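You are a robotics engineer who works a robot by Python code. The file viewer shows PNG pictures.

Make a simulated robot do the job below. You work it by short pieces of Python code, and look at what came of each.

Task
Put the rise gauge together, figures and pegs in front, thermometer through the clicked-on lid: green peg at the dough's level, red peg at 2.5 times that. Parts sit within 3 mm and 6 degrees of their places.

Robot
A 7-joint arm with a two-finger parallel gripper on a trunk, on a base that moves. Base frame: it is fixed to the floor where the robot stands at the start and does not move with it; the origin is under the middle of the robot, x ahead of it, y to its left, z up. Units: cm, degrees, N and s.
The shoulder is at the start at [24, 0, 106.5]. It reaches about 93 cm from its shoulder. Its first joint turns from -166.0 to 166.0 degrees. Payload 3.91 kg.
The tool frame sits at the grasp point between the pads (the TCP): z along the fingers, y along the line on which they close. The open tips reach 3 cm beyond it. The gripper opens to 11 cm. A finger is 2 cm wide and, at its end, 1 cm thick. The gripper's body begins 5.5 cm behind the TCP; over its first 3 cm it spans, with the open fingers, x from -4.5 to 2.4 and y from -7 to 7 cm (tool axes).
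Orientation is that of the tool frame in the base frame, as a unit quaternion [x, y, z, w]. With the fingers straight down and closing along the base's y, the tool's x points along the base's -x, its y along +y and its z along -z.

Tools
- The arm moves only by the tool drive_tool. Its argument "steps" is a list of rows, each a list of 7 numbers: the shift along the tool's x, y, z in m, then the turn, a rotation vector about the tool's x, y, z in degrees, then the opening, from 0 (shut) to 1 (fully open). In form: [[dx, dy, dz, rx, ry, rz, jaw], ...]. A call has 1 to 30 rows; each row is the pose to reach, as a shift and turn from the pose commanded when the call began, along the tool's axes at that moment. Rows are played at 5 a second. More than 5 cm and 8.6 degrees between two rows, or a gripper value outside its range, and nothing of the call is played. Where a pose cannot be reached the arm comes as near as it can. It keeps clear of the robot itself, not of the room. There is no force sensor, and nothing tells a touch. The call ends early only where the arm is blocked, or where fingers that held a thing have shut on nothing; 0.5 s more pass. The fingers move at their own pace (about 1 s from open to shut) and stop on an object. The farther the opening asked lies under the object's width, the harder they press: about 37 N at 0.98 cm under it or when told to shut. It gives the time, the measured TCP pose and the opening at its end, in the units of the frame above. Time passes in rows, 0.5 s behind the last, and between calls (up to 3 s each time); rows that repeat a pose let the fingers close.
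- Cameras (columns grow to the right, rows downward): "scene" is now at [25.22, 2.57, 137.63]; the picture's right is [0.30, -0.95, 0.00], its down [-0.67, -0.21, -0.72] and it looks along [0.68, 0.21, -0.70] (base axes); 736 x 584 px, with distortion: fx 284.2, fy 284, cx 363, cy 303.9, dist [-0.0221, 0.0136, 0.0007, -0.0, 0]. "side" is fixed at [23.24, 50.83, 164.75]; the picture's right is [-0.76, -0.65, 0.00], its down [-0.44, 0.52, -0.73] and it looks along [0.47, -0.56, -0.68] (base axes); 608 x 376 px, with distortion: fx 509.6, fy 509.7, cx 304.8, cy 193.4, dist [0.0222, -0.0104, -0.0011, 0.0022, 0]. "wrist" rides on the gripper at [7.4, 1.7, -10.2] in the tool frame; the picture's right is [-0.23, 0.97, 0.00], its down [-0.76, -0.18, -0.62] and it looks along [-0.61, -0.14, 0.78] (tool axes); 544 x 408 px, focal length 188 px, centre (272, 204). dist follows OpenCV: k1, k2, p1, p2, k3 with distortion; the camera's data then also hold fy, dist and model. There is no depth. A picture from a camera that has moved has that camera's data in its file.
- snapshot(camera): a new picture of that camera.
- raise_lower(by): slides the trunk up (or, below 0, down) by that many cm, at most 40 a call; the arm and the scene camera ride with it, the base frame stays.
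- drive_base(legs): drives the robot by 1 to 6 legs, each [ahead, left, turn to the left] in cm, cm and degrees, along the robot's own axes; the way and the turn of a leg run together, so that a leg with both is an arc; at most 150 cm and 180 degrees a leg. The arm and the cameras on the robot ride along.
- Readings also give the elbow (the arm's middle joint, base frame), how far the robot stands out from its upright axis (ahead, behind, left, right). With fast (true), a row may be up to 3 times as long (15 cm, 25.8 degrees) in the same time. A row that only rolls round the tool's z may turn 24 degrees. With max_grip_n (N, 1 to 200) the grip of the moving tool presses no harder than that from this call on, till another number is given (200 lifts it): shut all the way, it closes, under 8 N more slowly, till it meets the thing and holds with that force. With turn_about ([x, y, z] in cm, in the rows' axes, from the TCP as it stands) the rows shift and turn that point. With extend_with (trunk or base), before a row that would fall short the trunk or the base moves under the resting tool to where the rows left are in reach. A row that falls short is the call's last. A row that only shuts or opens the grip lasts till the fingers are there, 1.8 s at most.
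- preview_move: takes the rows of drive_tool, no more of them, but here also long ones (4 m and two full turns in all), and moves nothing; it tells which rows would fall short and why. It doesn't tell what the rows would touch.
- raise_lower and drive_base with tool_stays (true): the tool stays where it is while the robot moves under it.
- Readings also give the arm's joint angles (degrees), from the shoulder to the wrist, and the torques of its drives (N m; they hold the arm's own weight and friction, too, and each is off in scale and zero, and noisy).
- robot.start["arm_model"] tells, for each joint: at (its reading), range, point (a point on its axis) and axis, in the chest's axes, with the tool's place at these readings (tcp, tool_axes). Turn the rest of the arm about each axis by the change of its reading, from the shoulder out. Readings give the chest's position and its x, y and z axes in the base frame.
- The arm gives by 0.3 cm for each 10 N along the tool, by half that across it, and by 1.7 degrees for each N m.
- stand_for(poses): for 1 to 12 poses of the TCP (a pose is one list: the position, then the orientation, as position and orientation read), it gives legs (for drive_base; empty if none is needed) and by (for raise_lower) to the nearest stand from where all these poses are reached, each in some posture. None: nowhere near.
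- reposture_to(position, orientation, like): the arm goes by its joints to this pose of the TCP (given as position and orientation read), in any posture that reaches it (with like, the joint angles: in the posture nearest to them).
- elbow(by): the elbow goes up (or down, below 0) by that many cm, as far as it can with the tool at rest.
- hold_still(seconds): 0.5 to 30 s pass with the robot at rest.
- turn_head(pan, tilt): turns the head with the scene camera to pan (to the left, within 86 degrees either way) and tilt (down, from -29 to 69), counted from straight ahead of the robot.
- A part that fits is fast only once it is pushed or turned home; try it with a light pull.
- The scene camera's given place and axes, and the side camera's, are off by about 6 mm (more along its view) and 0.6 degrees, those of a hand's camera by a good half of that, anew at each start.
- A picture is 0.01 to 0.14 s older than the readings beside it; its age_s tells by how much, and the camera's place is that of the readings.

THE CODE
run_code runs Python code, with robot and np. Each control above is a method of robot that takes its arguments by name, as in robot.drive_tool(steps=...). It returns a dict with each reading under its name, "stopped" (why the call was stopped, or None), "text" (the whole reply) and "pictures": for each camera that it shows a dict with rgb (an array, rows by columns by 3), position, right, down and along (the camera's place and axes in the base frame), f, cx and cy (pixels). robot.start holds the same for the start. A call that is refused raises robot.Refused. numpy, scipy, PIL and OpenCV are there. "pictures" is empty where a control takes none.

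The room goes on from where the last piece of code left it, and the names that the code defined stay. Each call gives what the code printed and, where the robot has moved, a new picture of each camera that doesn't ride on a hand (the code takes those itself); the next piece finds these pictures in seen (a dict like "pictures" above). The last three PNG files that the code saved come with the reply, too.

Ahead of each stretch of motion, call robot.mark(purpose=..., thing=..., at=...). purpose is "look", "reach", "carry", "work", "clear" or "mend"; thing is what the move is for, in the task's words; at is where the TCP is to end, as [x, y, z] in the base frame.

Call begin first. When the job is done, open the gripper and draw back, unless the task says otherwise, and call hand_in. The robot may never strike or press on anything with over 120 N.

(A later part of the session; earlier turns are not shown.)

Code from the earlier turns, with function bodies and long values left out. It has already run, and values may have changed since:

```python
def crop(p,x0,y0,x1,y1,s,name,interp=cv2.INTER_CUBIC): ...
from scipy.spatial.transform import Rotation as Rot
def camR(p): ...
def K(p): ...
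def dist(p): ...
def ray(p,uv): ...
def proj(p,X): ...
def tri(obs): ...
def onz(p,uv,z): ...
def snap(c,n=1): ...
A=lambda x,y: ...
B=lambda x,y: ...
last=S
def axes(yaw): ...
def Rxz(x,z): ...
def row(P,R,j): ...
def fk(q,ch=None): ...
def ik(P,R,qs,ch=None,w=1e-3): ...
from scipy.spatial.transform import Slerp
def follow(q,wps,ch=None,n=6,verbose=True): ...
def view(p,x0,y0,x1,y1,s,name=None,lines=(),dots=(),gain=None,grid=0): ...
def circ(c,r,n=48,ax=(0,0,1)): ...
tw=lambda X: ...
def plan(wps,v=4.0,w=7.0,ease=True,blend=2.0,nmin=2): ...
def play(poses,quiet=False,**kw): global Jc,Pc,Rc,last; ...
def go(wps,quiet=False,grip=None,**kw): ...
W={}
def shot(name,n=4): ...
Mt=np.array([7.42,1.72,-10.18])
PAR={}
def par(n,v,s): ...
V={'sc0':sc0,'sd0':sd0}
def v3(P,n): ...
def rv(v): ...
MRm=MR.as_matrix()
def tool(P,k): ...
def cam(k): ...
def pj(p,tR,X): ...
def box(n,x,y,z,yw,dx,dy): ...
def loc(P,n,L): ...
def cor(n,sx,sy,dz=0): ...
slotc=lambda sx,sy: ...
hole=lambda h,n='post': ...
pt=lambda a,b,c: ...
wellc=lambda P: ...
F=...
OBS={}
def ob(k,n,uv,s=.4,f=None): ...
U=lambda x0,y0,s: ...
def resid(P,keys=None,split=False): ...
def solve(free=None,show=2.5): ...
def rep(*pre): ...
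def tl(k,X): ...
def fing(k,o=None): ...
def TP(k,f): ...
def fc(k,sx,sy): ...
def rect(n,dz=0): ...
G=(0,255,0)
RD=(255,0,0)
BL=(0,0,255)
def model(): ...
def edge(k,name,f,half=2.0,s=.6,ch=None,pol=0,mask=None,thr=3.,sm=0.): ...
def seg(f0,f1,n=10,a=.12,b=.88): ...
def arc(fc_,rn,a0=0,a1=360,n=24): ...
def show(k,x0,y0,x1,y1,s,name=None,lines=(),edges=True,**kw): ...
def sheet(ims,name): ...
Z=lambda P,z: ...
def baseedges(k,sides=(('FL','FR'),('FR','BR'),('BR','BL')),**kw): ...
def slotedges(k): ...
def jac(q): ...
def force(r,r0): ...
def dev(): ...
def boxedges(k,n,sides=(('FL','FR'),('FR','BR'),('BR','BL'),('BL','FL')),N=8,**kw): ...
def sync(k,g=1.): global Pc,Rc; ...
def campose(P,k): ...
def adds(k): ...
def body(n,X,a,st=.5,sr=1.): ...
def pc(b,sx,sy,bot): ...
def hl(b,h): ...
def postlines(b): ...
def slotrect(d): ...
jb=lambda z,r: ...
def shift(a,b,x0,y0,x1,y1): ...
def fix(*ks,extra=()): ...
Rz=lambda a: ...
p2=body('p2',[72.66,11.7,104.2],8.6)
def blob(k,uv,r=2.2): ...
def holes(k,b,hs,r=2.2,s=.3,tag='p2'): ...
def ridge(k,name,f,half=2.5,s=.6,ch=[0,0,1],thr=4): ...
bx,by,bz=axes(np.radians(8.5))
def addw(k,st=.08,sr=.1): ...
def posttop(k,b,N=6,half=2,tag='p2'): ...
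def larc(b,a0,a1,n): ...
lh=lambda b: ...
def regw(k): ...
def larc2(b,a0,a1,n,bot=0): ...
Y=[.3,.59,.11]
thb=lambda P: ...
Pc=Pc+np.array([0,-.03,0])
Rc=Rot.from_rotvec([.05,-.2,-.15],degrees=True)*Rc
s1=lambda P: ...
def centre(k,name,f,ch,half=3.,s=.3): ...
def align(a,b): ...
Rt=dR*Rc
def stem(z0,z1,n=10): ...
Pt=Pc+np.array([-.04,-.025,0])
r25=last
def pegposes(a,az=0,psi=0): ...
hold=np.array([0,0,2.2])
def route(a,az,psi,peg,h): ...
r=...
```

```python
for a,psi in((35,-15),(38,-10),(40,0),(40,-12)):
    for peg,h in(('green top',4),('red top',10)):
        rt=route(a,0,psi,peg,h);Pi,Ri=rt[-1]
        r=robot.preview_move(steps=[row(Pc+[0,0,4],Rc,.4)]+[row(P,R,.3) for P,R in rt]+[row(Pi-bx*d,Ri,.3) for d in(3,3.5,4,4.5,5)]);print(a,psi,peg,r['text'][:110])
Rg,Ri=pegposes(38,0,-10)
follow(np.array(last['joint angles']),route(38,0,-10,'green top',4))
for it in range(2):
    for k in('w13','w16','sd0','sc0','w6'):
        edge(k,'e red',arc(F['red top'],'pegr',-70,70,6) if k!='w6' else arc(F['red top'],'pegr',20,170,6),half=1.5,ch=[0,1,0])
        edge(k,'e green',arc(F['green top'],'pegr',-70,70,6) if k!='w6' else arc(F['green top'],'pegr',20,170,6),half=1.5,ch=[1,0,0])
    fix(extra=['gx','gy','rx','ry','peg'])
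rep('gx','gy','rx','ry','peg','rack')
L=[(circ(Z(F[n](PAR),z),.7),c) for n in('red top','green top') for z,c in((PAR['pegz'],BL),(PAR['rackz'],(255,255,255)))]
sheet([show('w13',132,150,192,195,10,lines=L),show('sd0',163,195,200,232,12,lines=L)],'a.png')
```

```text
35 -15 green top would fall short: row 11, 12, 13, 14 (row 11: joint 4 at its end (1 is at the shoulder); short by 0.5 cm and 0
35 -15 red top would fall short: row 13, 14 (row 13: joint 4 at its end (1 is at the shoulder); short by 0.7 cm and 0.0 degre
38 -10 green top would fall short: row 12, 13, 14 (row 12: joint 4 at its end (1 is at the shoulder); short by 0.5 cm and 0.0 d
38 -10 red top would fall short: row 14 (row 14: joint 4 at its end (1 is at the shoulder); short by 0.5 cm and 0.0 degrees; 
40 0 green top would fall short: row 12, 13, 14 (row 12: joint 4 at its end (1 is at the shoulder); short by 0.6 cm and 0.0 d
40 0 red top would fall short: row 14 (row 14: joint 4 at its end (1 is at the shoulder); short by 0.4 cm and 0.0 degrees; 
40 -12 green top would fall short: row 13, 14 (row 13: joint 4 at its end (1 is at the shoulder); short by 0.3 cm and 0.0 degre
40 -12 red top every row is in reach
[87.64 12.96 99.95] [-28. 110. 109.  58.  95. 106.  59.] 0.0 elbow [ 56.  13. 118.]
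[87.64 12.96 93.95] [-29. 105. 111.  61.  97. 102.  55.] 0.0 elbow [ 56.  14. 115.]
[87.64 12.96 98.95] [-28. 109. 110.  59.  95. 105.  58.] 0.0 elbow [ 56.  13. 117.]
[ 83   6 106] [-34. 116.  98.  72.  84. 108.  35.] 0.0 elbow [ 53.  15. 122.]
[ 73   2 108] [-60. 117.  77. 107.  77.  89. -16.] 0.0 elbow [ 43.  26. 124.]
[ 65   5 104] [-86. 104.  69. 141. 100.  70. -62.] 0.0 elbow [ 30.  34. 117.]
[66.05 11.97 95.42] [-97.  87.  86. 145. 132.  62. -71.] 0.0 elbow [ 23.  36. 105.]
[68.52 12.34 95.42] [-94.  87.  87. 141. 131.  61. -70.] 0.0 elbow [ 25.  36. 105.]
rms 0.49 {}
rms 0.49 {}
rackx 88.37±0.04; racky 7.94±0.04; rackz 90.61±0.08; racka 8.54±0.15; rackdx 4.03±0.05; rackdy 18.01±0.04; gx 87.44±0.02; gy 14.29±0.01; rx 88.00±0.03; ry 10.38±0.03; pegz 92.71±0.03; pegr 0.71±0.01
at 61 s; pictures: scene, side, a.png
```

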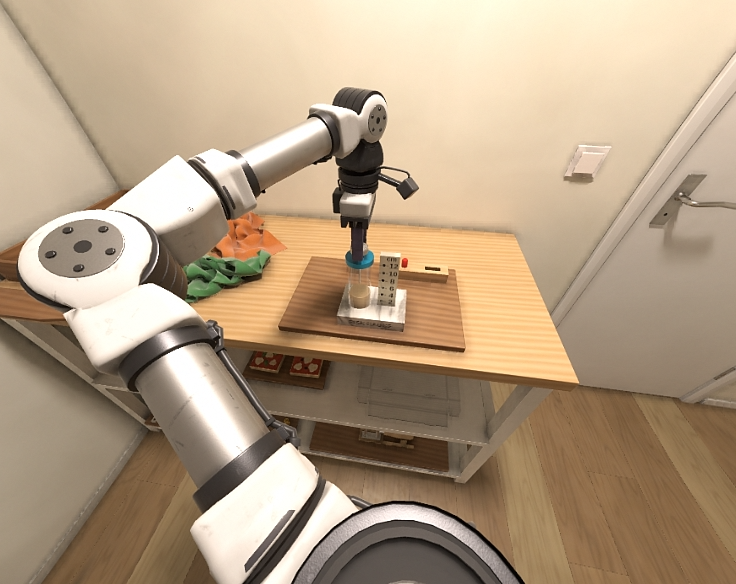

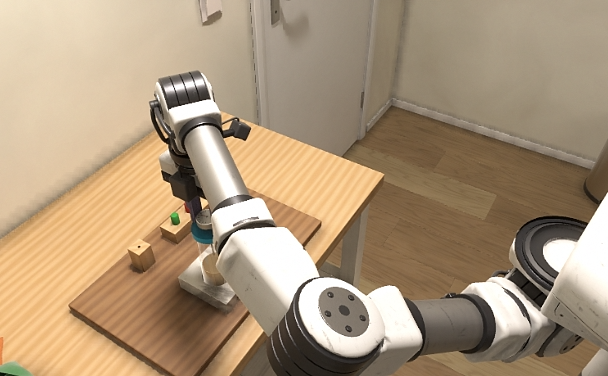

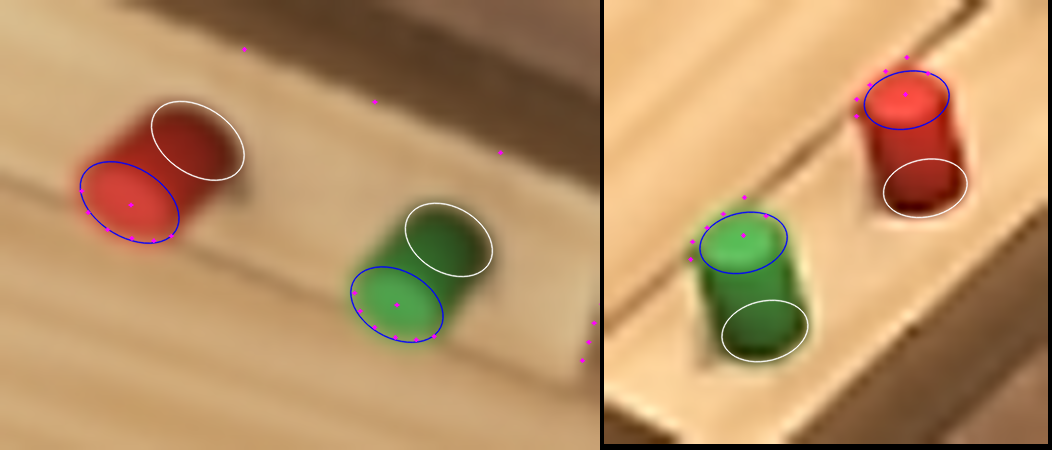

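```python
for n in('e red','e green'):OBS.pop(('sd0',n));OBS.pop(('sc0',n))
fix(extra=['gx','gy','rx','ry','peg']);rep('gx','gy','rx','ry','peg')
robot.mark(purpose='clear',thing='thermometer',at=Z(Pt,110.8).tolist())
play([(Z(Pt,107.05),Rt,0),(Z(Pt,107.05),Rt,.45)],quiet=True)
Pc=Pc+np.array([-.02,-.02,0]);Rc=Rot.from_rotvec([-.25,-.1,.3],degrees=True)*Rc
hold=np.array([0,0,2.1]);Rg,Ri=pegposes(39,0,-8)
Pg=Z(F['green top'](PAR),PAR['rackz']+1.6)-Rg.apply(hold);P0=Pc.copy();sl=Slerp([0,1],Rot.concatenate([Rc,Rg]))
robot.mark(purpose='reach',thing='green peg',at=Pg.tolist())
r=go([(Z(P0,111),Rc,.45,1.8),([81,15,110],sl(.4),.36),(Pg+[0,0,6],Rg,.28),(Pg+[0,0,1.2],Rg,.27,2),(Pg,Rg,.27,1)],v=3,blend=1.2);print(dev())
p=shot('w28',6);addw('w28');V['sc28']=snap('scene',6);V['sd28']=snap('side',6);adds('sc28')
L=[(circ(Z(F[n](PAR),z),.7),c) for n in('red top','green top') for z,c in((PAR['pegz'],BL),(PAR['rackz'],(255,255,255)))]+[(rect('base'),G),(np.array([F['rack FR'](PAR)*.6+F['rack FL'](PAR)*.4,F['rack FL'](PAR),F['rack BL'](PAR),F['rack BR'](PAR)*.6+F['rack BL'](PAR)*.4]),G)]
show('w28',180,40,544,290,4,'a.png',lines=L,grid=20);
```

```text
rms 0.48 {}
gx 87.44±0.02; gy 14.29±0.01; rx 87.99±0.03; ry 10.37±0.03; pegz 92.69±0.04; pegr 0.71±0.01
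t 62.1 cmd [ 71.72  17.73 107.05] err [ 0.04 -0.1   0.07] rot [-0.35  0.08  0.26] open 4.98 stop None
t 65.6 cmd [87.63 12.98 93.84] err [ 0.09 -0.14 -0.07] rot [ 0.1   0.13 -0.11] open 2.96 stop None
   q [-28.1, 105.7, 112.3, 61.0, 96.6, 102.6, 54.9] tau [-0.16, 20.42, -6.32, -2.23, 0.5, 0.45, 0.05] chest [14.0, -0.01, 106.6]
[ 0.06 -0.13 -0.04]
at 66 s; pictures: scene, side, a.png
```

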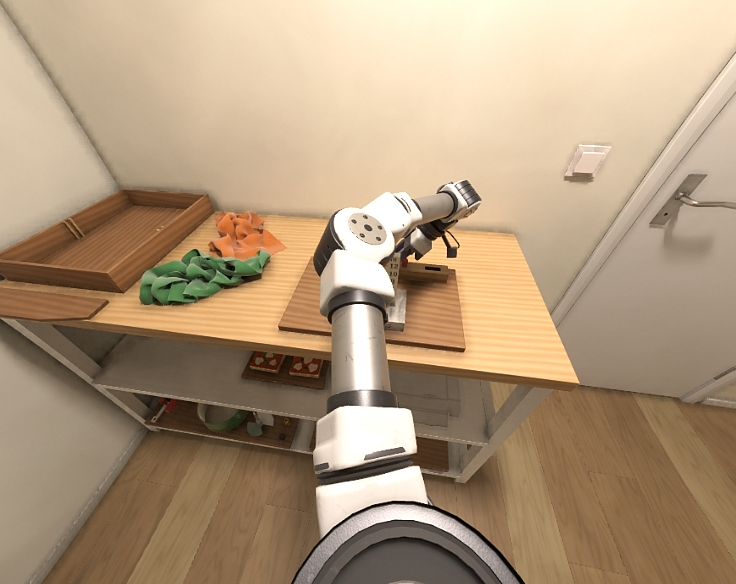

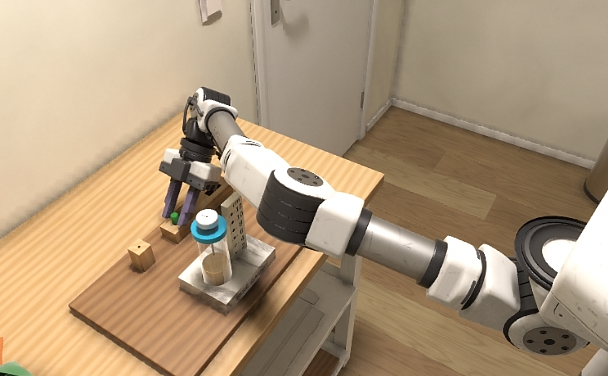

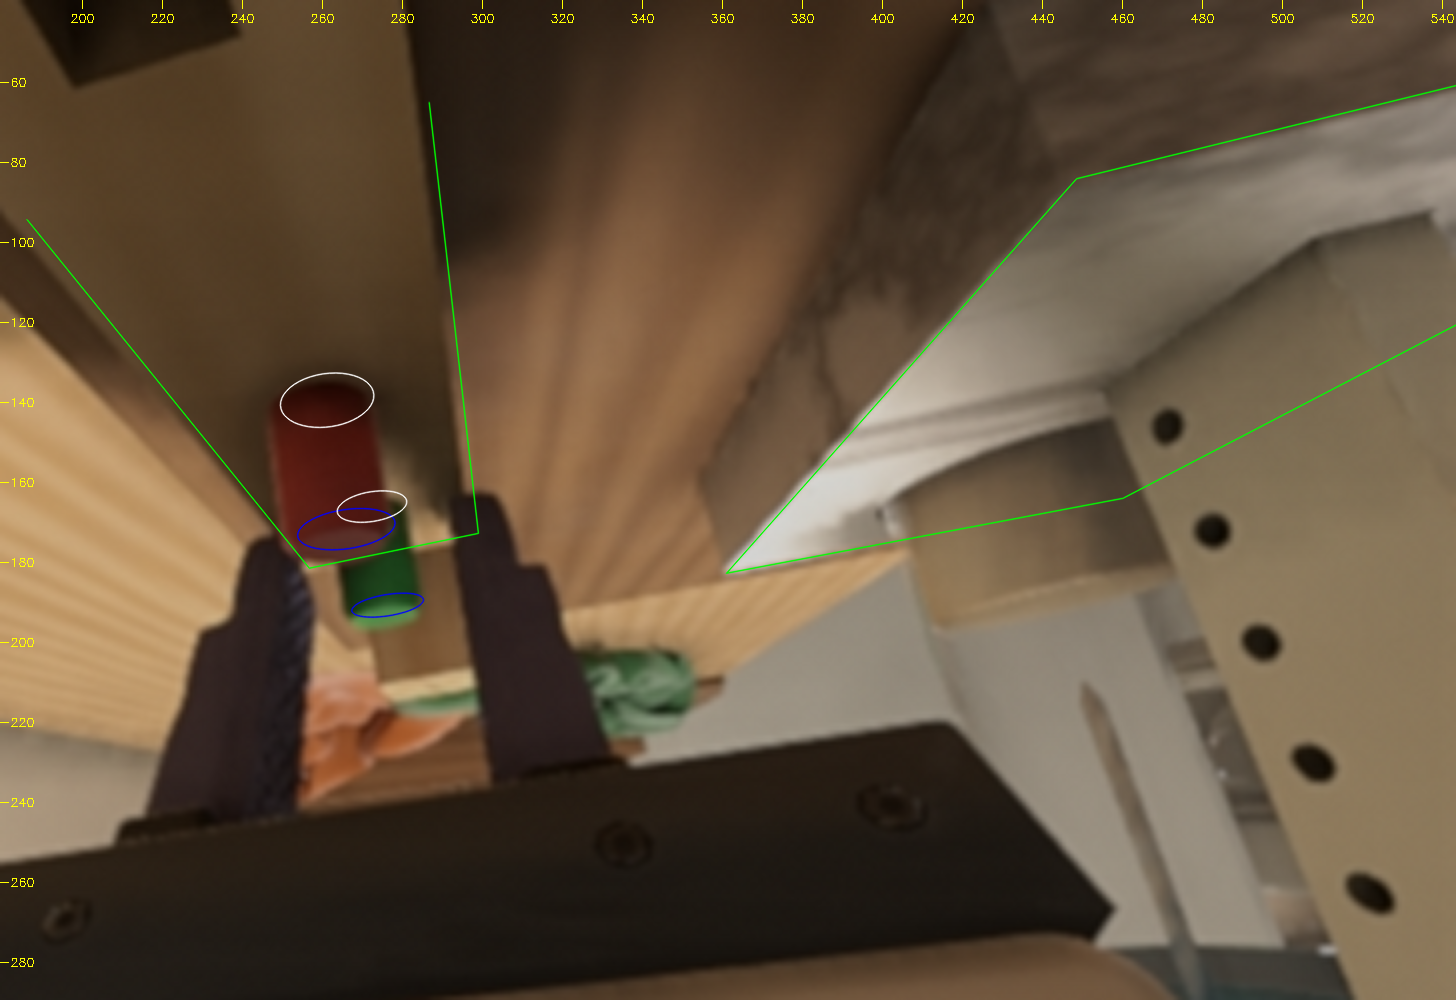

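```python
u=U(180,40,4)
hb=lambda b,h:b(lambda P:[.7,P['holev'],P['h12']+h-12])
par('holer',.32,.1)
def hcirc(b,h,sx,n=12):
    t=np.linspace(0,2*np.pi,n,endpoint=False);D=np.stack([0*t,np.cos(t),np.sin(t)],1);return b(lambda P:np.array([.7*sx,P['holev'],P['h12']+h-12])+P['holer']*D)
for h,uv in{2:(1167,426),4:(1212,530),6:(1261,642),8:(1313,762),10:(1370,892)}.items(): ob('w28',f'hb{h}',u(*uv),.4,hb(p2,h))
def sil(k,c0,c1,rn,side,n=6,a=.15,b=.85):
    t=np.linspace(a,b,n)[:,None]
    def f(P):
        A_,B_=c0(P),c1(P);o=campose(P,k)[0];ax=(B_-A_)/np.linalg.norm(B_-A_);v=o-A_;v=v-ax*(v@ax);d=np.linalg.norm(v);v/=d;w=np.cross(ax,v);r=P[rn];c=r/d
        return A_*(1-t)+B_*t+r*(c*v+side*np.sqrt(1-c*c)*w)
    return f
gb=pt('gx','gy','rackz');rb=pt('rx','ry','rackz')
for k in('w13','w16','w6'):
    for n in('e red','e green'):OBS.pop((k,n),None)
for it in range(3):
    hf=3.5 if it==0 else 1.5
    baseedges('w28',(('FR','BR'),('BR','BL')));edge('w28','e rackFL',seg(F['rack FL'],F['rack FR'],10,.2,.7),half=hf);edge('w28','e rackBL',seg(F['rack BL'],F['rack BR'],10,.2,.55),half=hf,thr=2)
    for s_ in(-1,1):
        edge('w28',f'red{s_}',sil('w28',rb,F['red top'],'pegr',s_),half=hf,ch=[0,1,0]);edge('w28',f'green{s_}',sil('w28',gb,F['green top'],'pegr',s_,4,.65,.95),half=hf,ch=[1,0,0])
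    edge('w28','gtop',arc(F['green top'],'pegr',60,140,5),half=hf,ch=[1,0,0])
    for h in(2,4,6,8,10): edge('w28',f'hc{h}',hcirc(p2,h,1),half=1.5)
    solve(show=1.6)
rep('wr','gx','gy','rx','ry','peg','rack','base','p2','hole','h12');t,R=tool(PAR,'w28');print(t-Pc,v3(PAR,'w28_t'),v3(PAR,'w28_r'))
print('shoulder in tool',(gb(PAR)-t)@R,'top',(F['green top'](PAR)-t)@R,'corner z',tl('w28',[.95,0,3])[2]-PAR['rackz'])
def pegl(): return [(circ(Z(F[n](PAR),z),.7),c) for n in('red top','green top') for z,c in((PAR['pegz'],BL),(PAR['rackz'],(255,255,255)))]
L=pegl()+fing('w28')
sheet([show('w28',225,110,325,220,7,lines=L,gain=.6),show('sd28',152,180,212,245,11,lines=L,gain=.7)],'a.png')
```

```text
rms 0.5 {('w1', 'f-11'): 2.1, ('w13', 'p2h8'): 1.8, ('sc24', 'p2h2'): 1.8, ('sc25', 'p2h2'): 1.8, ('sd25', 'stem'): 2.0, ('w28', 'red-1'): 1.9, ('w28', 'gtop'): 1.7}
rms 0.49 {('w1', 'f-11'): 2.1, ('w13', 'p2h8'): 1.8, ('sc24', 'p2h2'): 1.8, ('sc25', 'p2h2'): 1.8, ('sd25', 'stem'): 2.0, ('w28', 'gtop'): 1.6}
rms 0.49 {('w1', 'f-11'): 2.1, ('w13', 'p2h8'): 1.8, ('sc24', 'p2h2'): 1.8, ('sc25', 'p2h2'): 1.8, ('sd25', 'stem'): 2.0}
wrt0 -0.18±0.02; wrr0 0.32±0.06; wrt1 -0.09±0.04; wrr1 -0.01±0.06; wrt2 -0.22±0.06; wrr2 -0.06±0.06; basex 72.25±0.02; basey 14.62±0.03; basez 90.70±0.06; basea 8.49±0.08; basedx 11.01±0.02; basedy 14.99±0.02; rackx 88.41±0.03; racky 7.95±0.04; rackz 90.61±0.07; racka 8.57±0.12; rackdx 4.08±0.03; rackdy 18.00±0.03; holev 1.07±0.01; h12 -2.29±0.02; gx 87.45±0.03; gy 14.29±0.04; rx 88.01±0.03; ry 10.40±0.05; pegz 92.67±0.06; pegr 0.73±0.01; p2t0 72.70±0.03; p2r0 -0.03±0.11; p2t1 11.65±0.03; p2r1 -0.03±0.13; p2t2 104.35±0.06; p2r2 8.33±0.28; holer 0.29±0.01
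[-0.01 -0.18  0.01] [-0.09 -0.06  0.03] [0.09 0.05 0.01]
shoulder in tool [ 0.89 -0.05  3.46] top [-0.42 -0.05  1.86] corner z 0.3131239113675406
at 66 s; pictures: a.png
```

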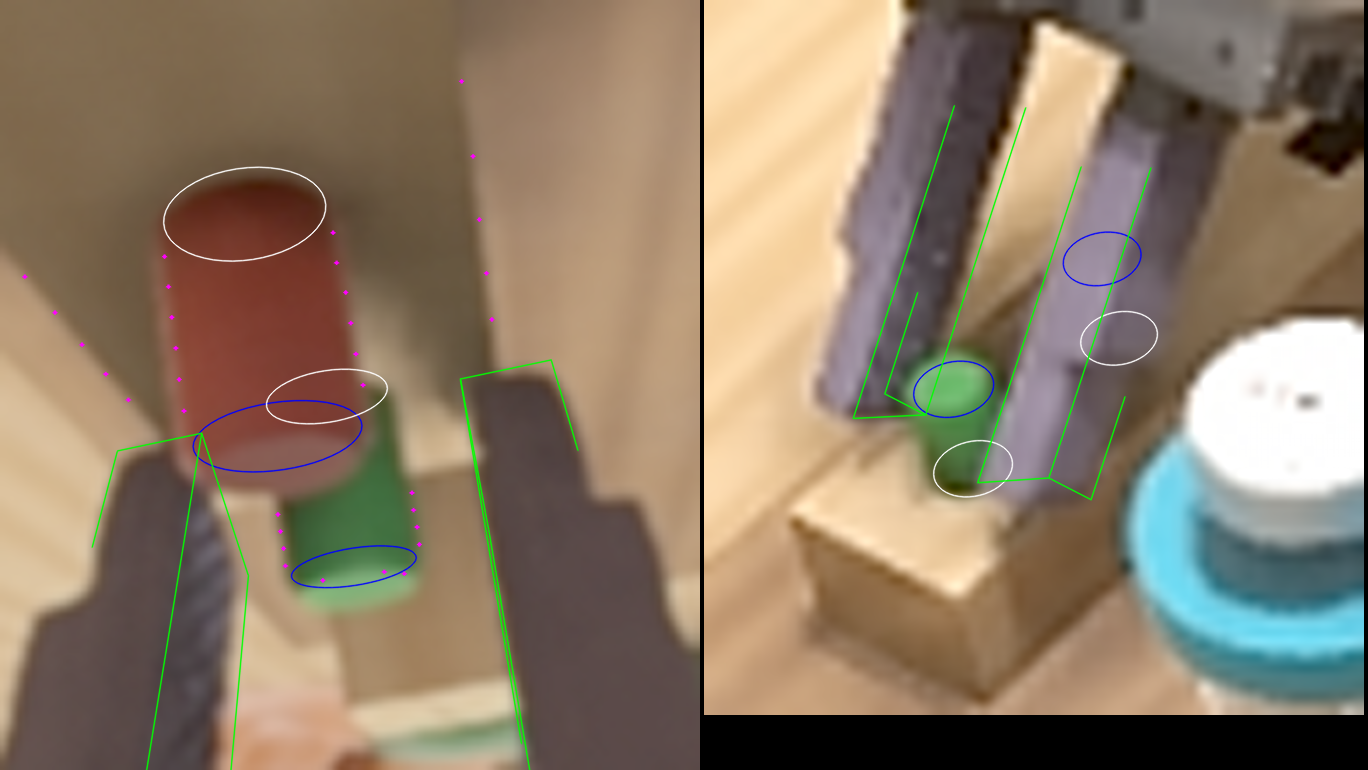

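```python
for key in list(OBS):
    if key[1] in('red top','green top'):
        o=OBS[key];OBS[key]=(o[0],o[1],o[2],1.2)
PAR['pegz']=92.92;par('shz',90.7,.3);OBS[('c','sh')]=('c',lambda P:(P['shz']-P['rackz'])/.03)
gb=pt('gx','gy','shz');rb=pt('rx','ry','shz')
for it in range(3):
    for s_ in(-1,1):
        edge('w28',f'red{s_}',sil('w28',rb,F['red top'],'pegr',s_),half=1.5,ch=Y);edge('w28',f'green{s_}',sil('w28',gb,F['green top'],'pegr',s_,4,.62,.92),half=1.5,ch=Y)
        for k in('w13','w16','w18','sd0','sd6'):
            edge(k,f'red{s_}',sil(k,rb,F['red top'],'pegr',s_,3),half=1.5,ch=Y);edge(k,f'green{s_}',sil(k,gb,F['green top'],'pegr',s_,3),half=1.5,ch=Y)
    edge('w28','gtop',arc(F['green top'],'pegr',225,320,6),half=1.8,ch=Y);edge('w28','rtop',arc(F['red top'],'pegr',225,320,6),half=2,ch=[0,1,0],thr=1);edge('w28','rtop2',arc(F['red top'],'pegr',60,120,4),half=2,ch=[1,0,0],thr=1)
    edge('w28','rbot',arc(rb,'pegr',225,320,6),half=2,ch=[0,1,0],thr=1)
    for k in('w13','w16','w18','sd0'):
        a0={'sd0':100}.get(k,125);edge(k,'rbot',arc(rb,'pegr',a0,a0+90,4),half=1.5,ch=Y);edge(k,'gbot',arc(gb,'pegr',a0,a0+90,4),half=1.5,ch=Y)
    edge('w6','rbot',arc(rb,'pegr',190,350,7),half=1.5,ch=Y);edge('w6','gbot',arc(gb,'pegr',190,350,7),half=1.5,ch=Y)
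    edge('w22','e green',arc(F['green top'],'pegr',230,400,8),half=2,ch=[1,0,0]);edge('w22','gbot',arc(gb,'pegr',90,170,5),half=2,ch=Y)
    solve(show=2.2)
rep('wr','gx','gy','rx','ry','peg','shz','rack','basez');t,R=tool(PAR,'w28');print(t-Pc,v3(PAR,'w28_t'),v3(PAR,'w28_r'))
print('shoulder in tool',(gb(PAR)-t)@R,'top',(F['green top'](PAR)-t)@R,'corner z',tl('w28',[.95,0,3])[2]-PAR['shz'])
def pegl(): return [(circ(Z(F[n](PAR),z),.7),c) for n in('red top','green top') for z,c in((PAR['pegz'],BL),(PAR['shz'],(255,255,255)))]
sheet([show('w28',225,110,325,220,7,lines=pegl(),gain=.6),show('w22',220,5,265,60,12,lines=pegl()[2:])],'a.png')
```

```text
rms 0.48 {}
rms 0.48 {}
rms 0.48 {}
wrt0 -0.18±0.02; wrr0 0.31±0.06; wrt1 -0.09±0.04; wrr1 -0.02±0.06; wrt2 -0.23±0.06; wrr2 -0.06±0.06; basez 90.70±0.06; rackx 88.38±0.03; racky 7.94±0.04; rackz 90.67±0.06; racka 8.48±0.12; rackdx 4.03±0.02; rackdy 18.00±0.03; gx 87.43±0.03; gy 14.34±0.04; rx 88.01±0.03; ry 10.40±0.04; pegz 92.94±0.06; pegr 0.74±0.01; shz 90.71±0.06
[-0.02 -0.18 -0.01] [-0.1  -0.06  0.02] [ 0.09  0.09 -0.02]
shoulder in tool [ 0.77 -0.05  3.4 ] top [-0.63 -0.04  1.67] corner z 0.1995966675292351
at 66 s; pictures: a.png
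```

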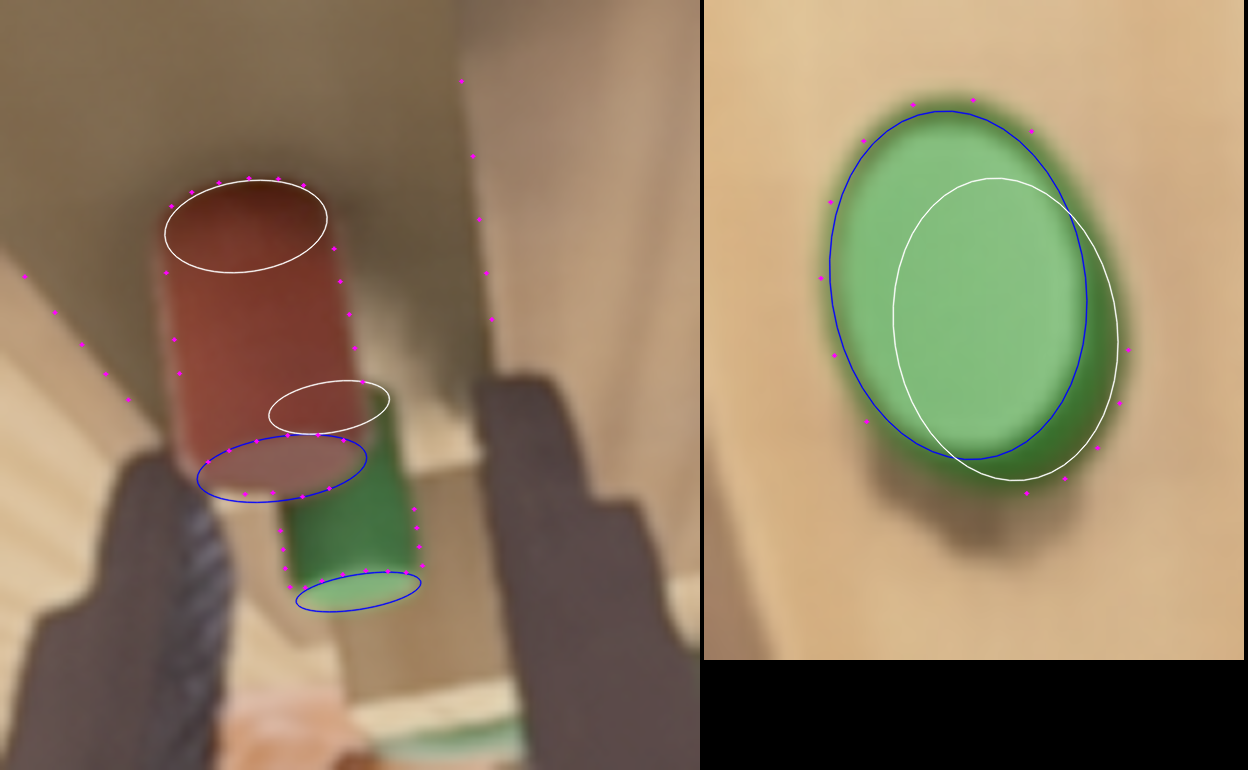

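```python
def gridpts(x,y,z,d=.7): return np.stack(np.meshgrid(*[np.linspace(a,b,int((b-a)/d)+2) for a,b in(x,y,z)]),-1).reshape(-1,3)
def handpts(o):
    cb=gridpts((-1.8,1.8),(-1.8,1.8),(-3.6,.2))@MRm.T+Mt
    return {'fing':np.vstack([gridpts((-1,1),(-o/2-1,o/2+1),(.5,3),.4),gridpts((-1.2,1.2),(-o/2-2,o/2+2),(-5.5,.5),.4)]),'body':gridpts((-4.6,2.5),(-7.4,7.4),(-13,-5.5),1),'cam':cb,'wrist':gridpts((-5,5),(-5,5),(-26,-13),1.5)}
def clear(P,R,o=1.5):
    out={}
    for n,X in handpts(o).items():
        X=P+R.apply(X)
        def dbox(c,h): 
            L=(X-c)@np.stack([bx,by,bz],1);return np.linalg.norm(np.clip(np.abs(L)-h,0,None),axis=1).min()
        dj=np.hypot(np.clip(np.linalg.norm(X[:,:2]-[71.72,17.72],axis=1)-2.95,0,None),np.clip(X[:,2]-105.7,0,None)).min()
        for m,d in(('post',dbox(v3(PAR,'p2t')-[0,0,8],[.7,2,8])),('jar',dj),('base',dbox(loc(PAR,'base',[0,0,-2]),[5.5,7.5,2])),('rack',dbox(loc(PAR,'rack',[0,0,-2]),[2,9,2])),('table',X[:,2].min()-87.7)): out[n+'-'+m]=d
    k=min(out,key=out.get);return k,round(float(out[k]),2)
def carrywps(Pg,Ppre,Rg,Ri,j=0):
    sl=Slerp([0,1],Rot.concatenate([Rg,Ri]))
    return [(Pg+[0,0,4],Rg,j,1.3),([83.5,6,103],sl(.12),j),([74,1.5,104.5],sl(.45),j),([66.5,4.5,102.5],sl(.82),j),(Ppre-by*2+[0,0,1.5],Ri,j),(Ppre,Ri,j,1.2)]
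Pg1=Pc+np.array([0,.12,.1])
Ppre=hl(p2,4)(PAR)-bx*(1.6+2.7)-Ri.apply(hold)
ps=plan(carrywps(Pg1,Ppre,Rg,Ri),v=3,blend=1.6);print(len(ps),[clear(P,R) for P,R,_ in ps])
print(robot.preview_move(steps=[row(*a) for a in ps[:30]])['text'])
play([(Pg1,Rg,.2),(Pg1,Rg,0.)],max_grip_n=35)
p=shot('w29',6);addw('w29')
assert 1.1<last['opening']<1.7
robot.mark(purpose='carry',thing='green peg',at=(Ppre+bx*2.7).tolist())
ps=plan(carrywps(Pg1,Ppre,Rg,Ri),v=3,blend=1.6)
play(ps);print(dev())
p=shot('w30',6);addw('w30');V['sc30']=snap('scene',6);V['sd30']=snap('side',6);adds('sc30')
L=postlines(p2)+[(rect('base'),G)]+[(hcirc(p2,h,-1)(PAR),RD) for h in range(2,14,2)]
sheet([show('w30',170,10,400,240,4,lines=L,grid=20),show('sd30',205,185,305,285,8,lines=L,grid=20)],'a.png')
```

```text
27 [('fing-rack', 0.63), ('fing-rack', 1.47), ('fing-rack', 2.72), ('fing-rack', 4.01), ('fing-rack', 5.36), ('body-post', 5.11), ('body-post', 5.96), ('body-post', 7.05), ('fing-post', 6.58), ('fing-post', 6.13), ('fing-post', 6.13), ('fing-post', 5.9), ('fing-post', 5.48), ('fing-post', 5.16), ('fing-post', 4.59), ('fing-post', 4.06), ('fing-post', 3.99), ('fing-post', 4.07), ('fing-post', 4.08), ('fing-post', 4.36), ('fing-post', 3.92), ('fing-post', 3.26), ('fing-post', 3.09), ('fing-post', 2.99), ('fing-base', 2.48), ('fing-base', 2.01), ('fing-base', 1.78)]
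every row is in reach
t 66.3 cmd [87.63 13.1  93.94] err [ 0.09 -0.26  0.05] rot [ 0.1   0.13 -0.11] open 1.43 stop None
   q [-28.2, 105.9, 112.2, 61.1, 96.6, 102.6, 54.9] tau [-0.1, 20.48, -6.36, -2.48, 0.5, 0.52, 0.07] chest [13.99, -0.01, 106.61]
t 72.1 cmd [65.96 11.9  95.36] err [0.05 0.01 0.17] rot [ 0.21  0.42 -0.26] open 1.43 stop None
   q [-95.3, 82.8, 84.0, 145.0, 130.2, 67.9, -66.3] tau [-0.42, 9.78, -7.44, 0.77, 0.7, -0.52, 0.11] chest [13.99, -0.01, 106.58]
[ 0.   -0.05  0.08]
at 72 s; pictures: scene, side, a.png
```

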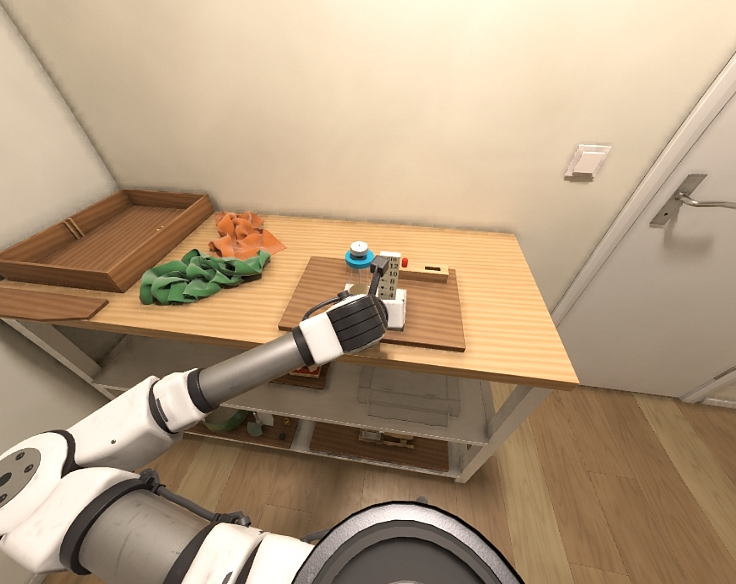

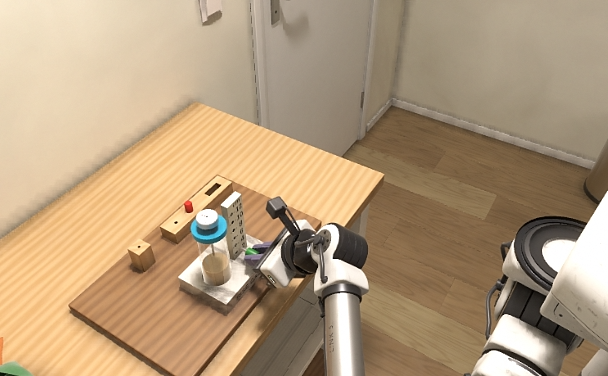

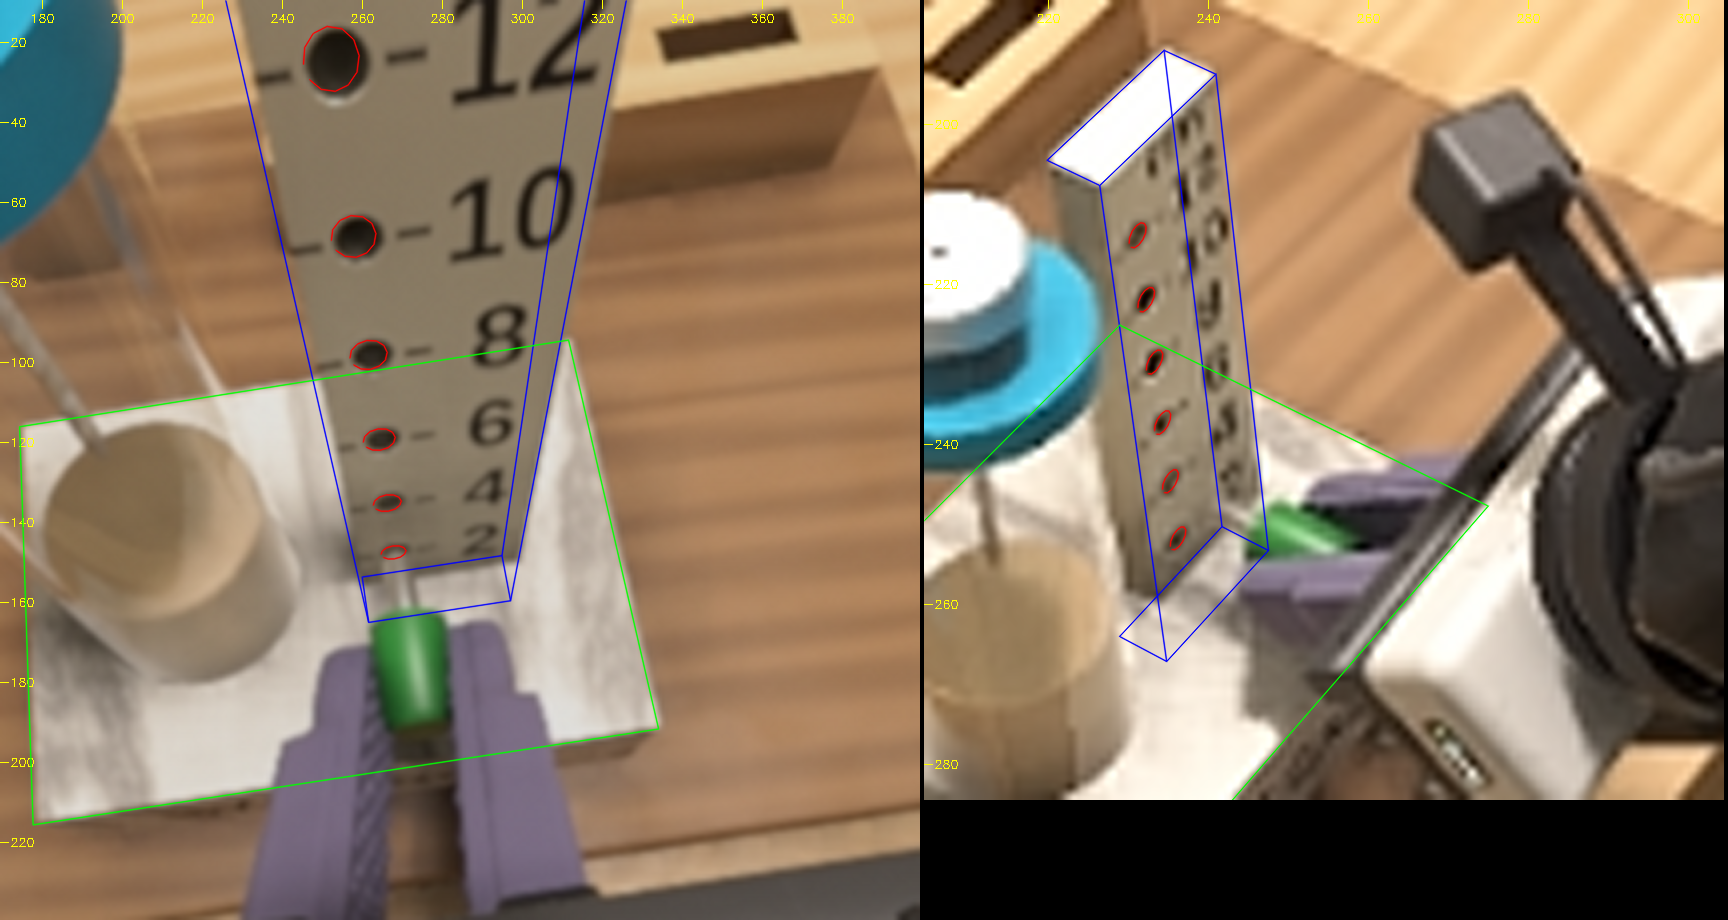

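```python
def reggrasp(k):
    for it in range(3):
        hf=3.5 if it==0 else 1.5
        for a_,b_ in(('FR','BR'),('BR','BL')): edge(k,'e base'+a_,seg(F['base '+a_],F['base '+b_],10),half=hf)
        edge(k,'e rackFL',seg(F['rack FL'],F['rack FR'],10,.35,.75),half=hf);edge(k,'e rackBL',seg(F['rack BL'],F['rack BR'],10,.35,.65),half=hf,thr=2)
        for h in(2,4,6,8,10): edge(k,f'hc{h}',hcirc(p2,h,1),half=2)
        fix(k)
reggrasp('w29');t,R=tool(PAR,'w29');print(t-W['w29']['Pc'],t-tool(PAR,'w28')[0]);sh=(gb(PAR)-t)@R;tp=(F['green top'](PAR)-t)@R;print(sh,tp)
print('peg in hand',shift(W['w29'],W['w30'],268,180,280,198))
def regfront(k,b=p2,hs=(4,6,8,10,12),n=3):
    for it in range(n):
        hf=3 if it==0 else 1.5
        for h in hs: edge(k,f'hc{h}',hcirc(b,h,-1),half=hf if h>6 else 1.5,ch=Y)
        edge(k,'e baseFR',seg(F['base FR'],F['base BR'],10),half=hf);edge(k,'e baseFL',seg(F['base FL'],F['base FR'],6,.03,.33),half=hf);edge(k,'e baseBL',seg(F['base FL'],F['base BL'],6,.05,.45),half=hf)
        for s_ in(-1,1): edge(k,f'pe{s_}',seg(pc(b,-1,s_,0),pc(b,-1,s_,1),12,.12,.7),half=hf,ch=[1,0,0])
        fix(k)
regfront('w30');solve(show=2.2);regfront('w30',n=2);solve(show=2.2);rep('wr','p2','hole','h12');print(tool(PAR,'w30')[0]-Pc,v3(PAR,'w30_t'),v3(PAR,'w30_r'))
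t,R=tool(PAR,'w29');sh=(gb(PAR)-t)@R;tp=(F['green top'](PAR)-t)@R;sh[1]=tp[1]=0;d=(sh-tp)/np.linalg.norm(sh-tp)
def peglines(k,sh,d,Lp=1.2,rp=.22):
    t,R=tool(PAR,k);s=t+R@sh;D=R@d
    return [(circ(s,.75,ax=D),RD),(circ(s-2.2*D,.75,ax=D),RD),(circ(s+Lp*D,rp,ax=D),BL)]
B3=np.stack([bx,by,bz],1)
t,R=tool(PAR,'w30');print('shoulder rel hole',(t+R@sh-hl(p2,4)(PAR))@B3,'dir',np.degrees((R@d)@B3))
L=peglines('w30',sh,d)
sheet([show('w30',250,125,295,205,11,lines=L),show('w30',250,125,295,205,11,edges=False),show('sd30',228,232,268,268,14,lines=L)],'a.png')
```

```text
rms 0.47 {}
rms 0.47 {}
rms 0.47 {}
[-0.06 -0.21  0.  ] [-0.04  0.09  0.11]
[ 0.92 -0.08  3.43] [-0.49 -0.07  1.7 ]
peg in hand [0.53 9.83]
rms 0.48 {}
rms 0.48 {}
rms 0.48 {}
rms 0.48 {}
rms 0.48 {}
rms 0.48 {}
rms 0.48 {}
wrt0 -0.18±0.02; wrr0 0.24±0.05; wrt1 -0.11±0.03; wrr1 -0.02±0.05; wrt2 -0.27±0.05; wrr2 -0.06±0.06; holev 1.09±0.01; h12 -2.29±0.02; p2t0 72.69±0.03; p2r0 -0.04±0.08; p2t1 11.62±0.03; p2r1 -0.10±0.10; p2t2 104.35±0.05; p2r2 8.47±0.27; holer 0.30±0.00
[-0.08  0.02  0.1 ] [-0.04  0.05  0.03] [-0.03  0.03  0.01]
shoulder rel hole [-2.78  0.02 -0.01] dir [57.29 -0.2  -0.28]
at 72 s; pictures: a.png
```

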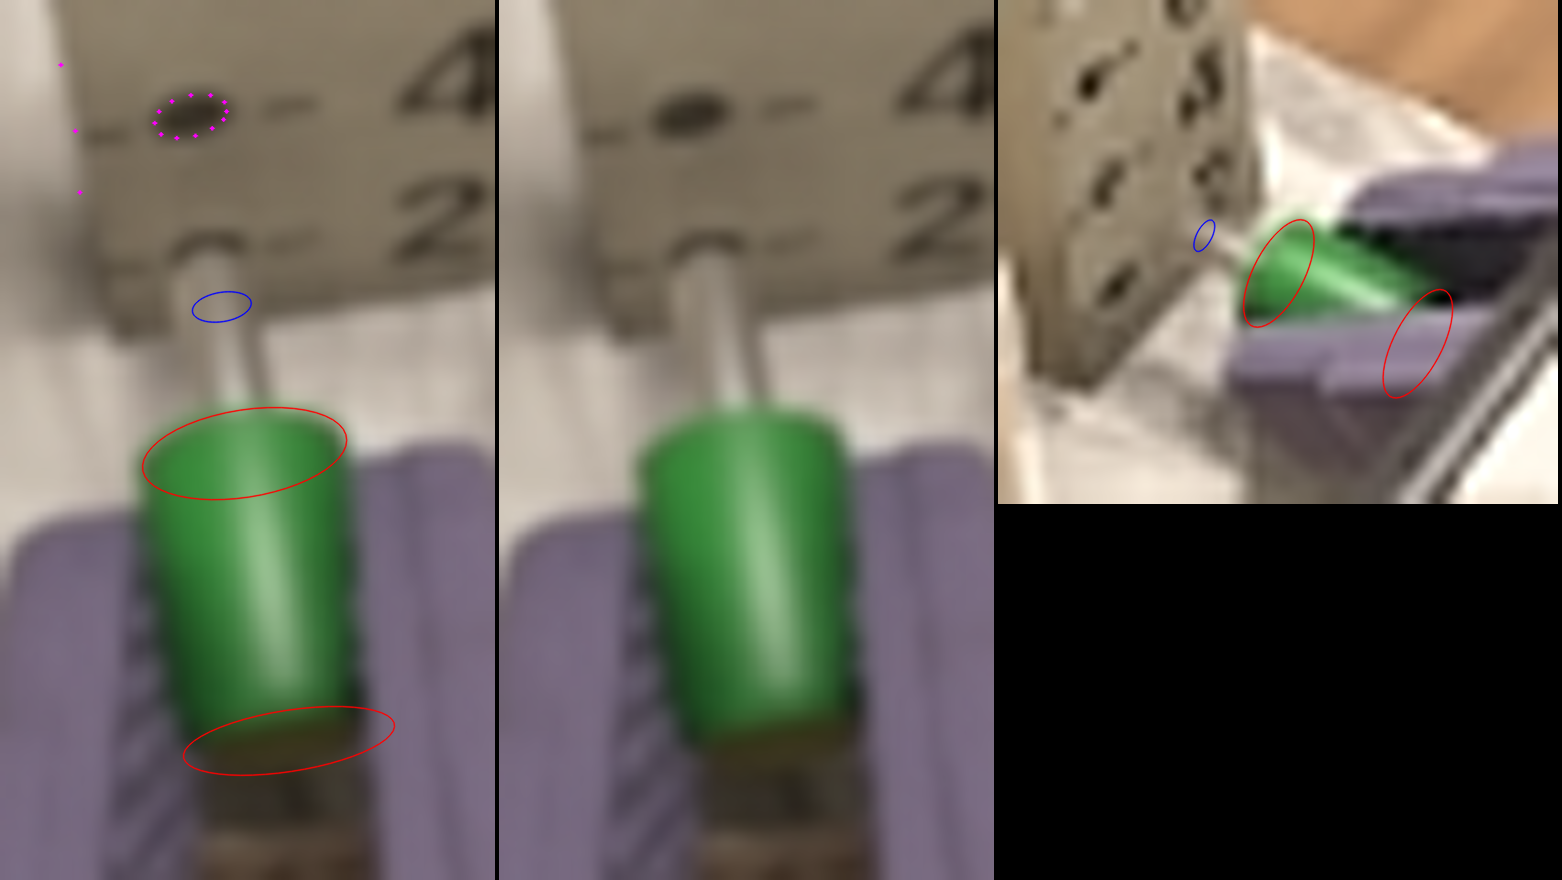

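```python
def stretch(k,x0,y0,x1,y1,s,lo,hi,lines=(),ch=None):
    p=cam(k);im=p['rgb'].astype(float)
    if ch is not None: im=np.repeat((im@np.array(ch,float))[...,None],3,2)
    p['rgb']=np.clip((im-lo)/(hi-lo)*255,0,255).astype(np.uint8);return view(p,x0,y0,x1,y1,s,lines=lines)
def pinlines(k,kv,sh,d,Lp=1.6,rp=.25):
    t,R=tool(PAR,k);s=t+R@sh;D=R@d;P=dict(PAR,rp=rp,rh=.75)
    return [(sil(kv,lambda P:s,lambda P:s+Lp*D,'rp',q,2,0,1)(P),RD) for q in(-1,1)]+[(sil(kv,lambda P:s,lambda P:s-2.2*D,'rh',q,2,0,1)(P),RD) for q in(-1,1)]+[(circ(s+Lp*D,rp,ax=D),BL)]
V['w30']['rgb']=snap('wrist',12)['rgb']
L=pinlines('w30','w30',sh,d)
sheet([stretch('w30',257,140,287,198,16,70,220,L),stretch('w30',257,140,287,198,16,70,220),stretch('w30',257,140,287,198,16,-20,60,L,ch=[-.5,1,-.5]),stretch('w29',257,140,287,198,16,0,110,pinlines('w29','w29',sh,d))],'a.png')
sheet([stretch('sd30',230,236,262,262,20,40,255,pinlines('w30','sd30',sh,d)),stretch('sd30',230,236,262,262,20,40,255)],'b.png')
```

```text
at 72 s; pictures: a.png, b.png
```

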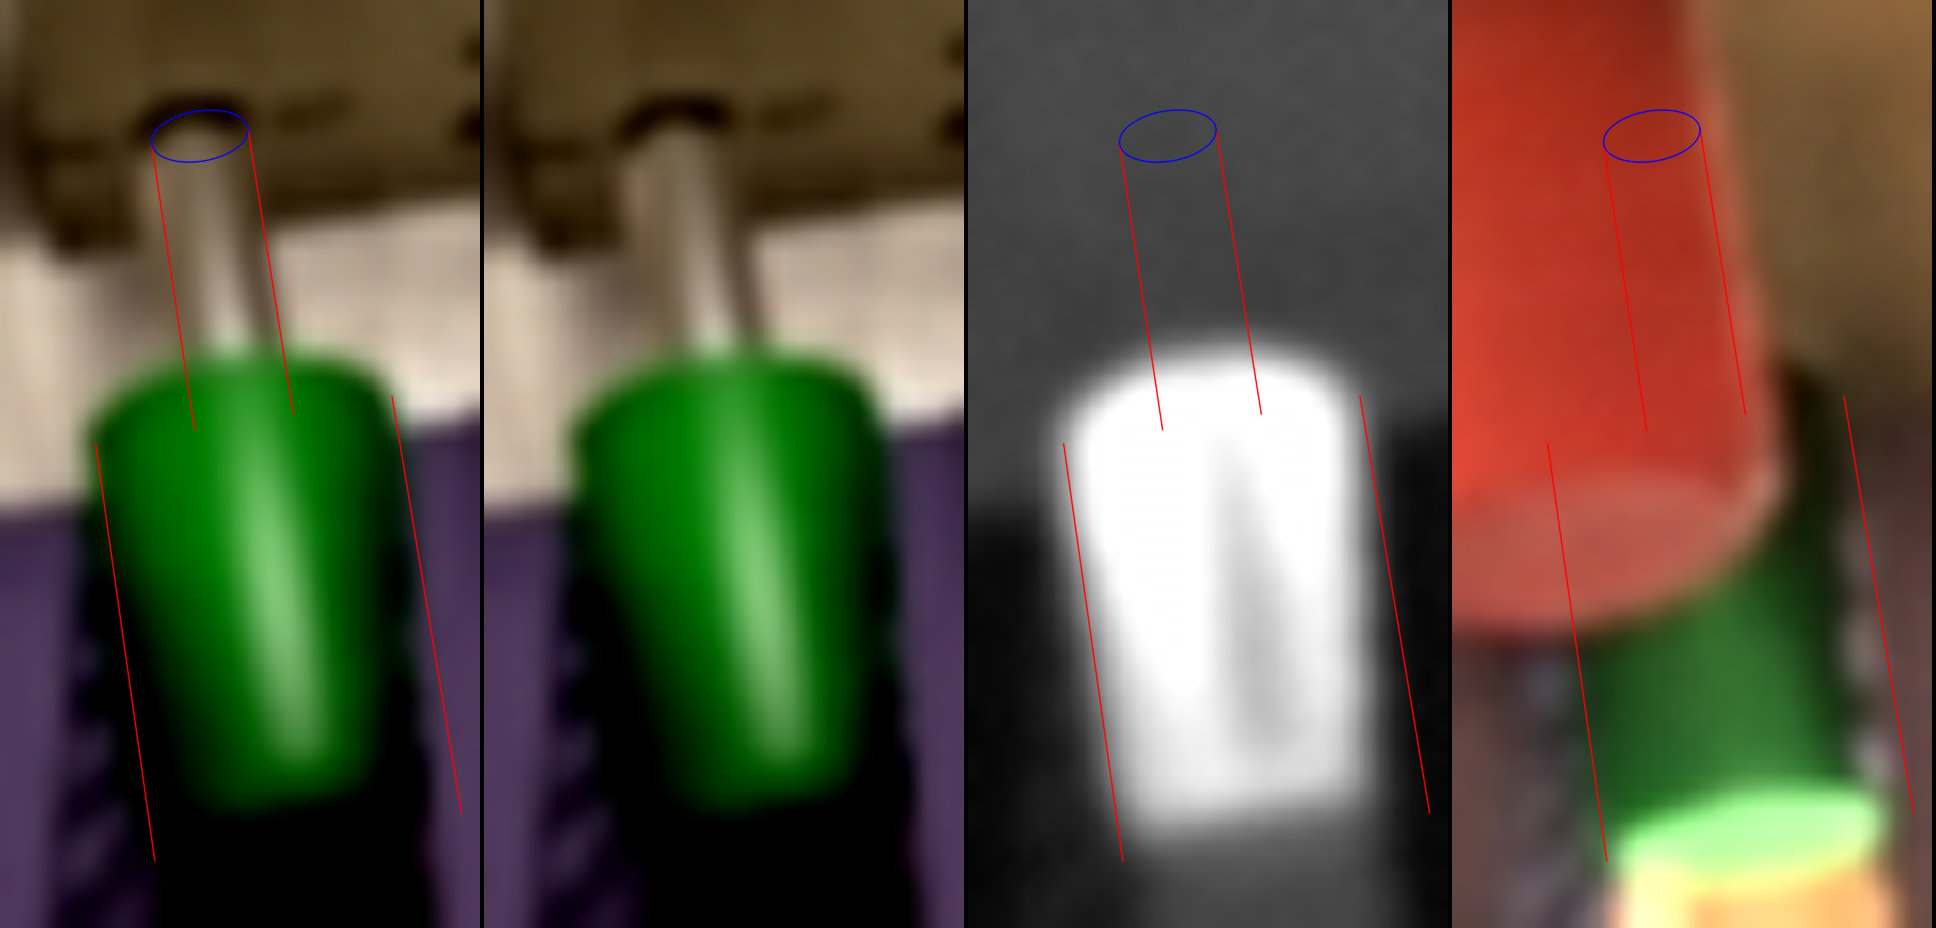

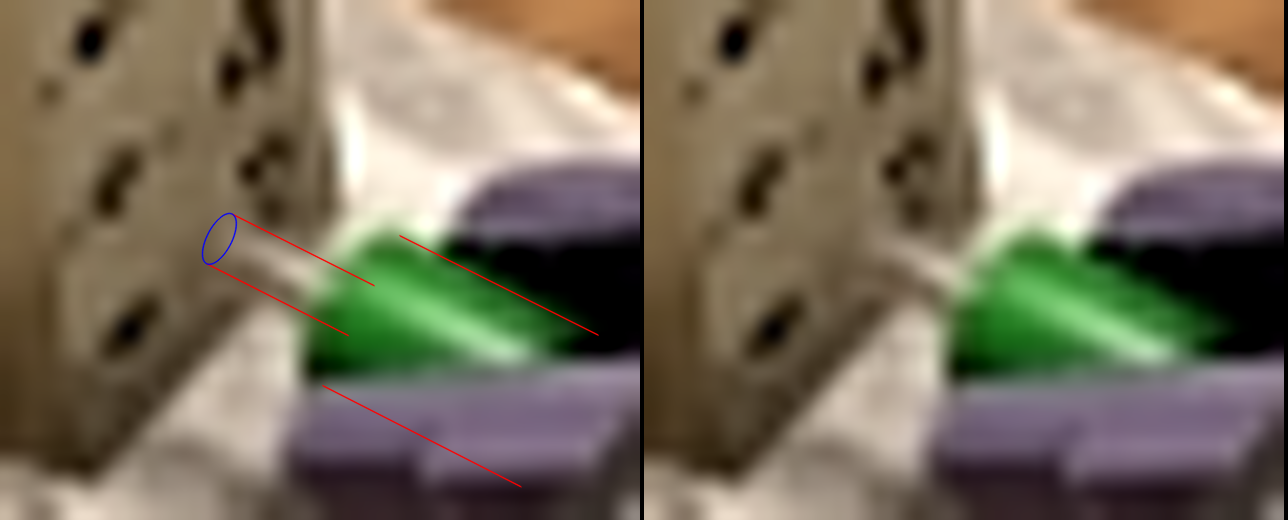

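```python
sh[1]=-.04
def rel(k,h,b=None):
    b=b or p2;t,R=tool(PAR,k);s=(t+R@sh-hl(b,h)(PAR))@B3;D=(R@d)@B3;print('shoulder',s.round(3),'tip',(s+1.5*D).round(3),'dir',np.degrees(D[1:]));return s+1.5*D
e=rel('w30',4);r30=last
Pa=Pc-by*e[1]-bz*e[2]
r=play([(Pa+bx*x,Ri,0) for x in(.25,.6,.9,1.1)]);print(force(r,r30),dev())
shot('w31',8);addw('w31');V['sd31']=snap('side',6);regfront('w31',hs=(6,8,10,12));e=rel('w31',4)
L=lambda kv:pinlines('w31',kv,sh,d,1.5)+[(circ(hl(p2,4)(PAR),.3,ax=bx),G)]
sheet([stretch('w31',252,122,292,180,14,30,220,L('w31')),stretch('w31',252,122,292,180,14,30,220),stretch('sd31',226,232,258,262,18,40,255,L('sd31'))],'a.png')
```

```text
shoulder [-2.78  0.06 -0.02] tip [-1.28  0.05 -0.03] dir [-0.2  -0.28]
t 73.1 cmd [67.06 12.01 95.39] err [-0.05 -0.01 -0.01] rot [ 0.21  0.42 -0.26] open 1.43 stop None
   q [-93.8, 82.9, 83.9, 143.2, 130.3, 67.7, -66.0] tau [0.48, 10.62, -8.0, 0.76, 0.54, -0.39, 0.03] chest [13.99, -0.01, 106.58]
[-1.13 -0.07  0.59] [-0.03 -0.01  0.01]
rms 0.48 {}
rms 0.48 {}
rms 0.48 {}
shoulder [-1.74  0.03 -0.01] tip [-0.24  0.03 -0.02] dir [-0.19 -0.32]
at 73 s; pictures: scene, side, a.png
```

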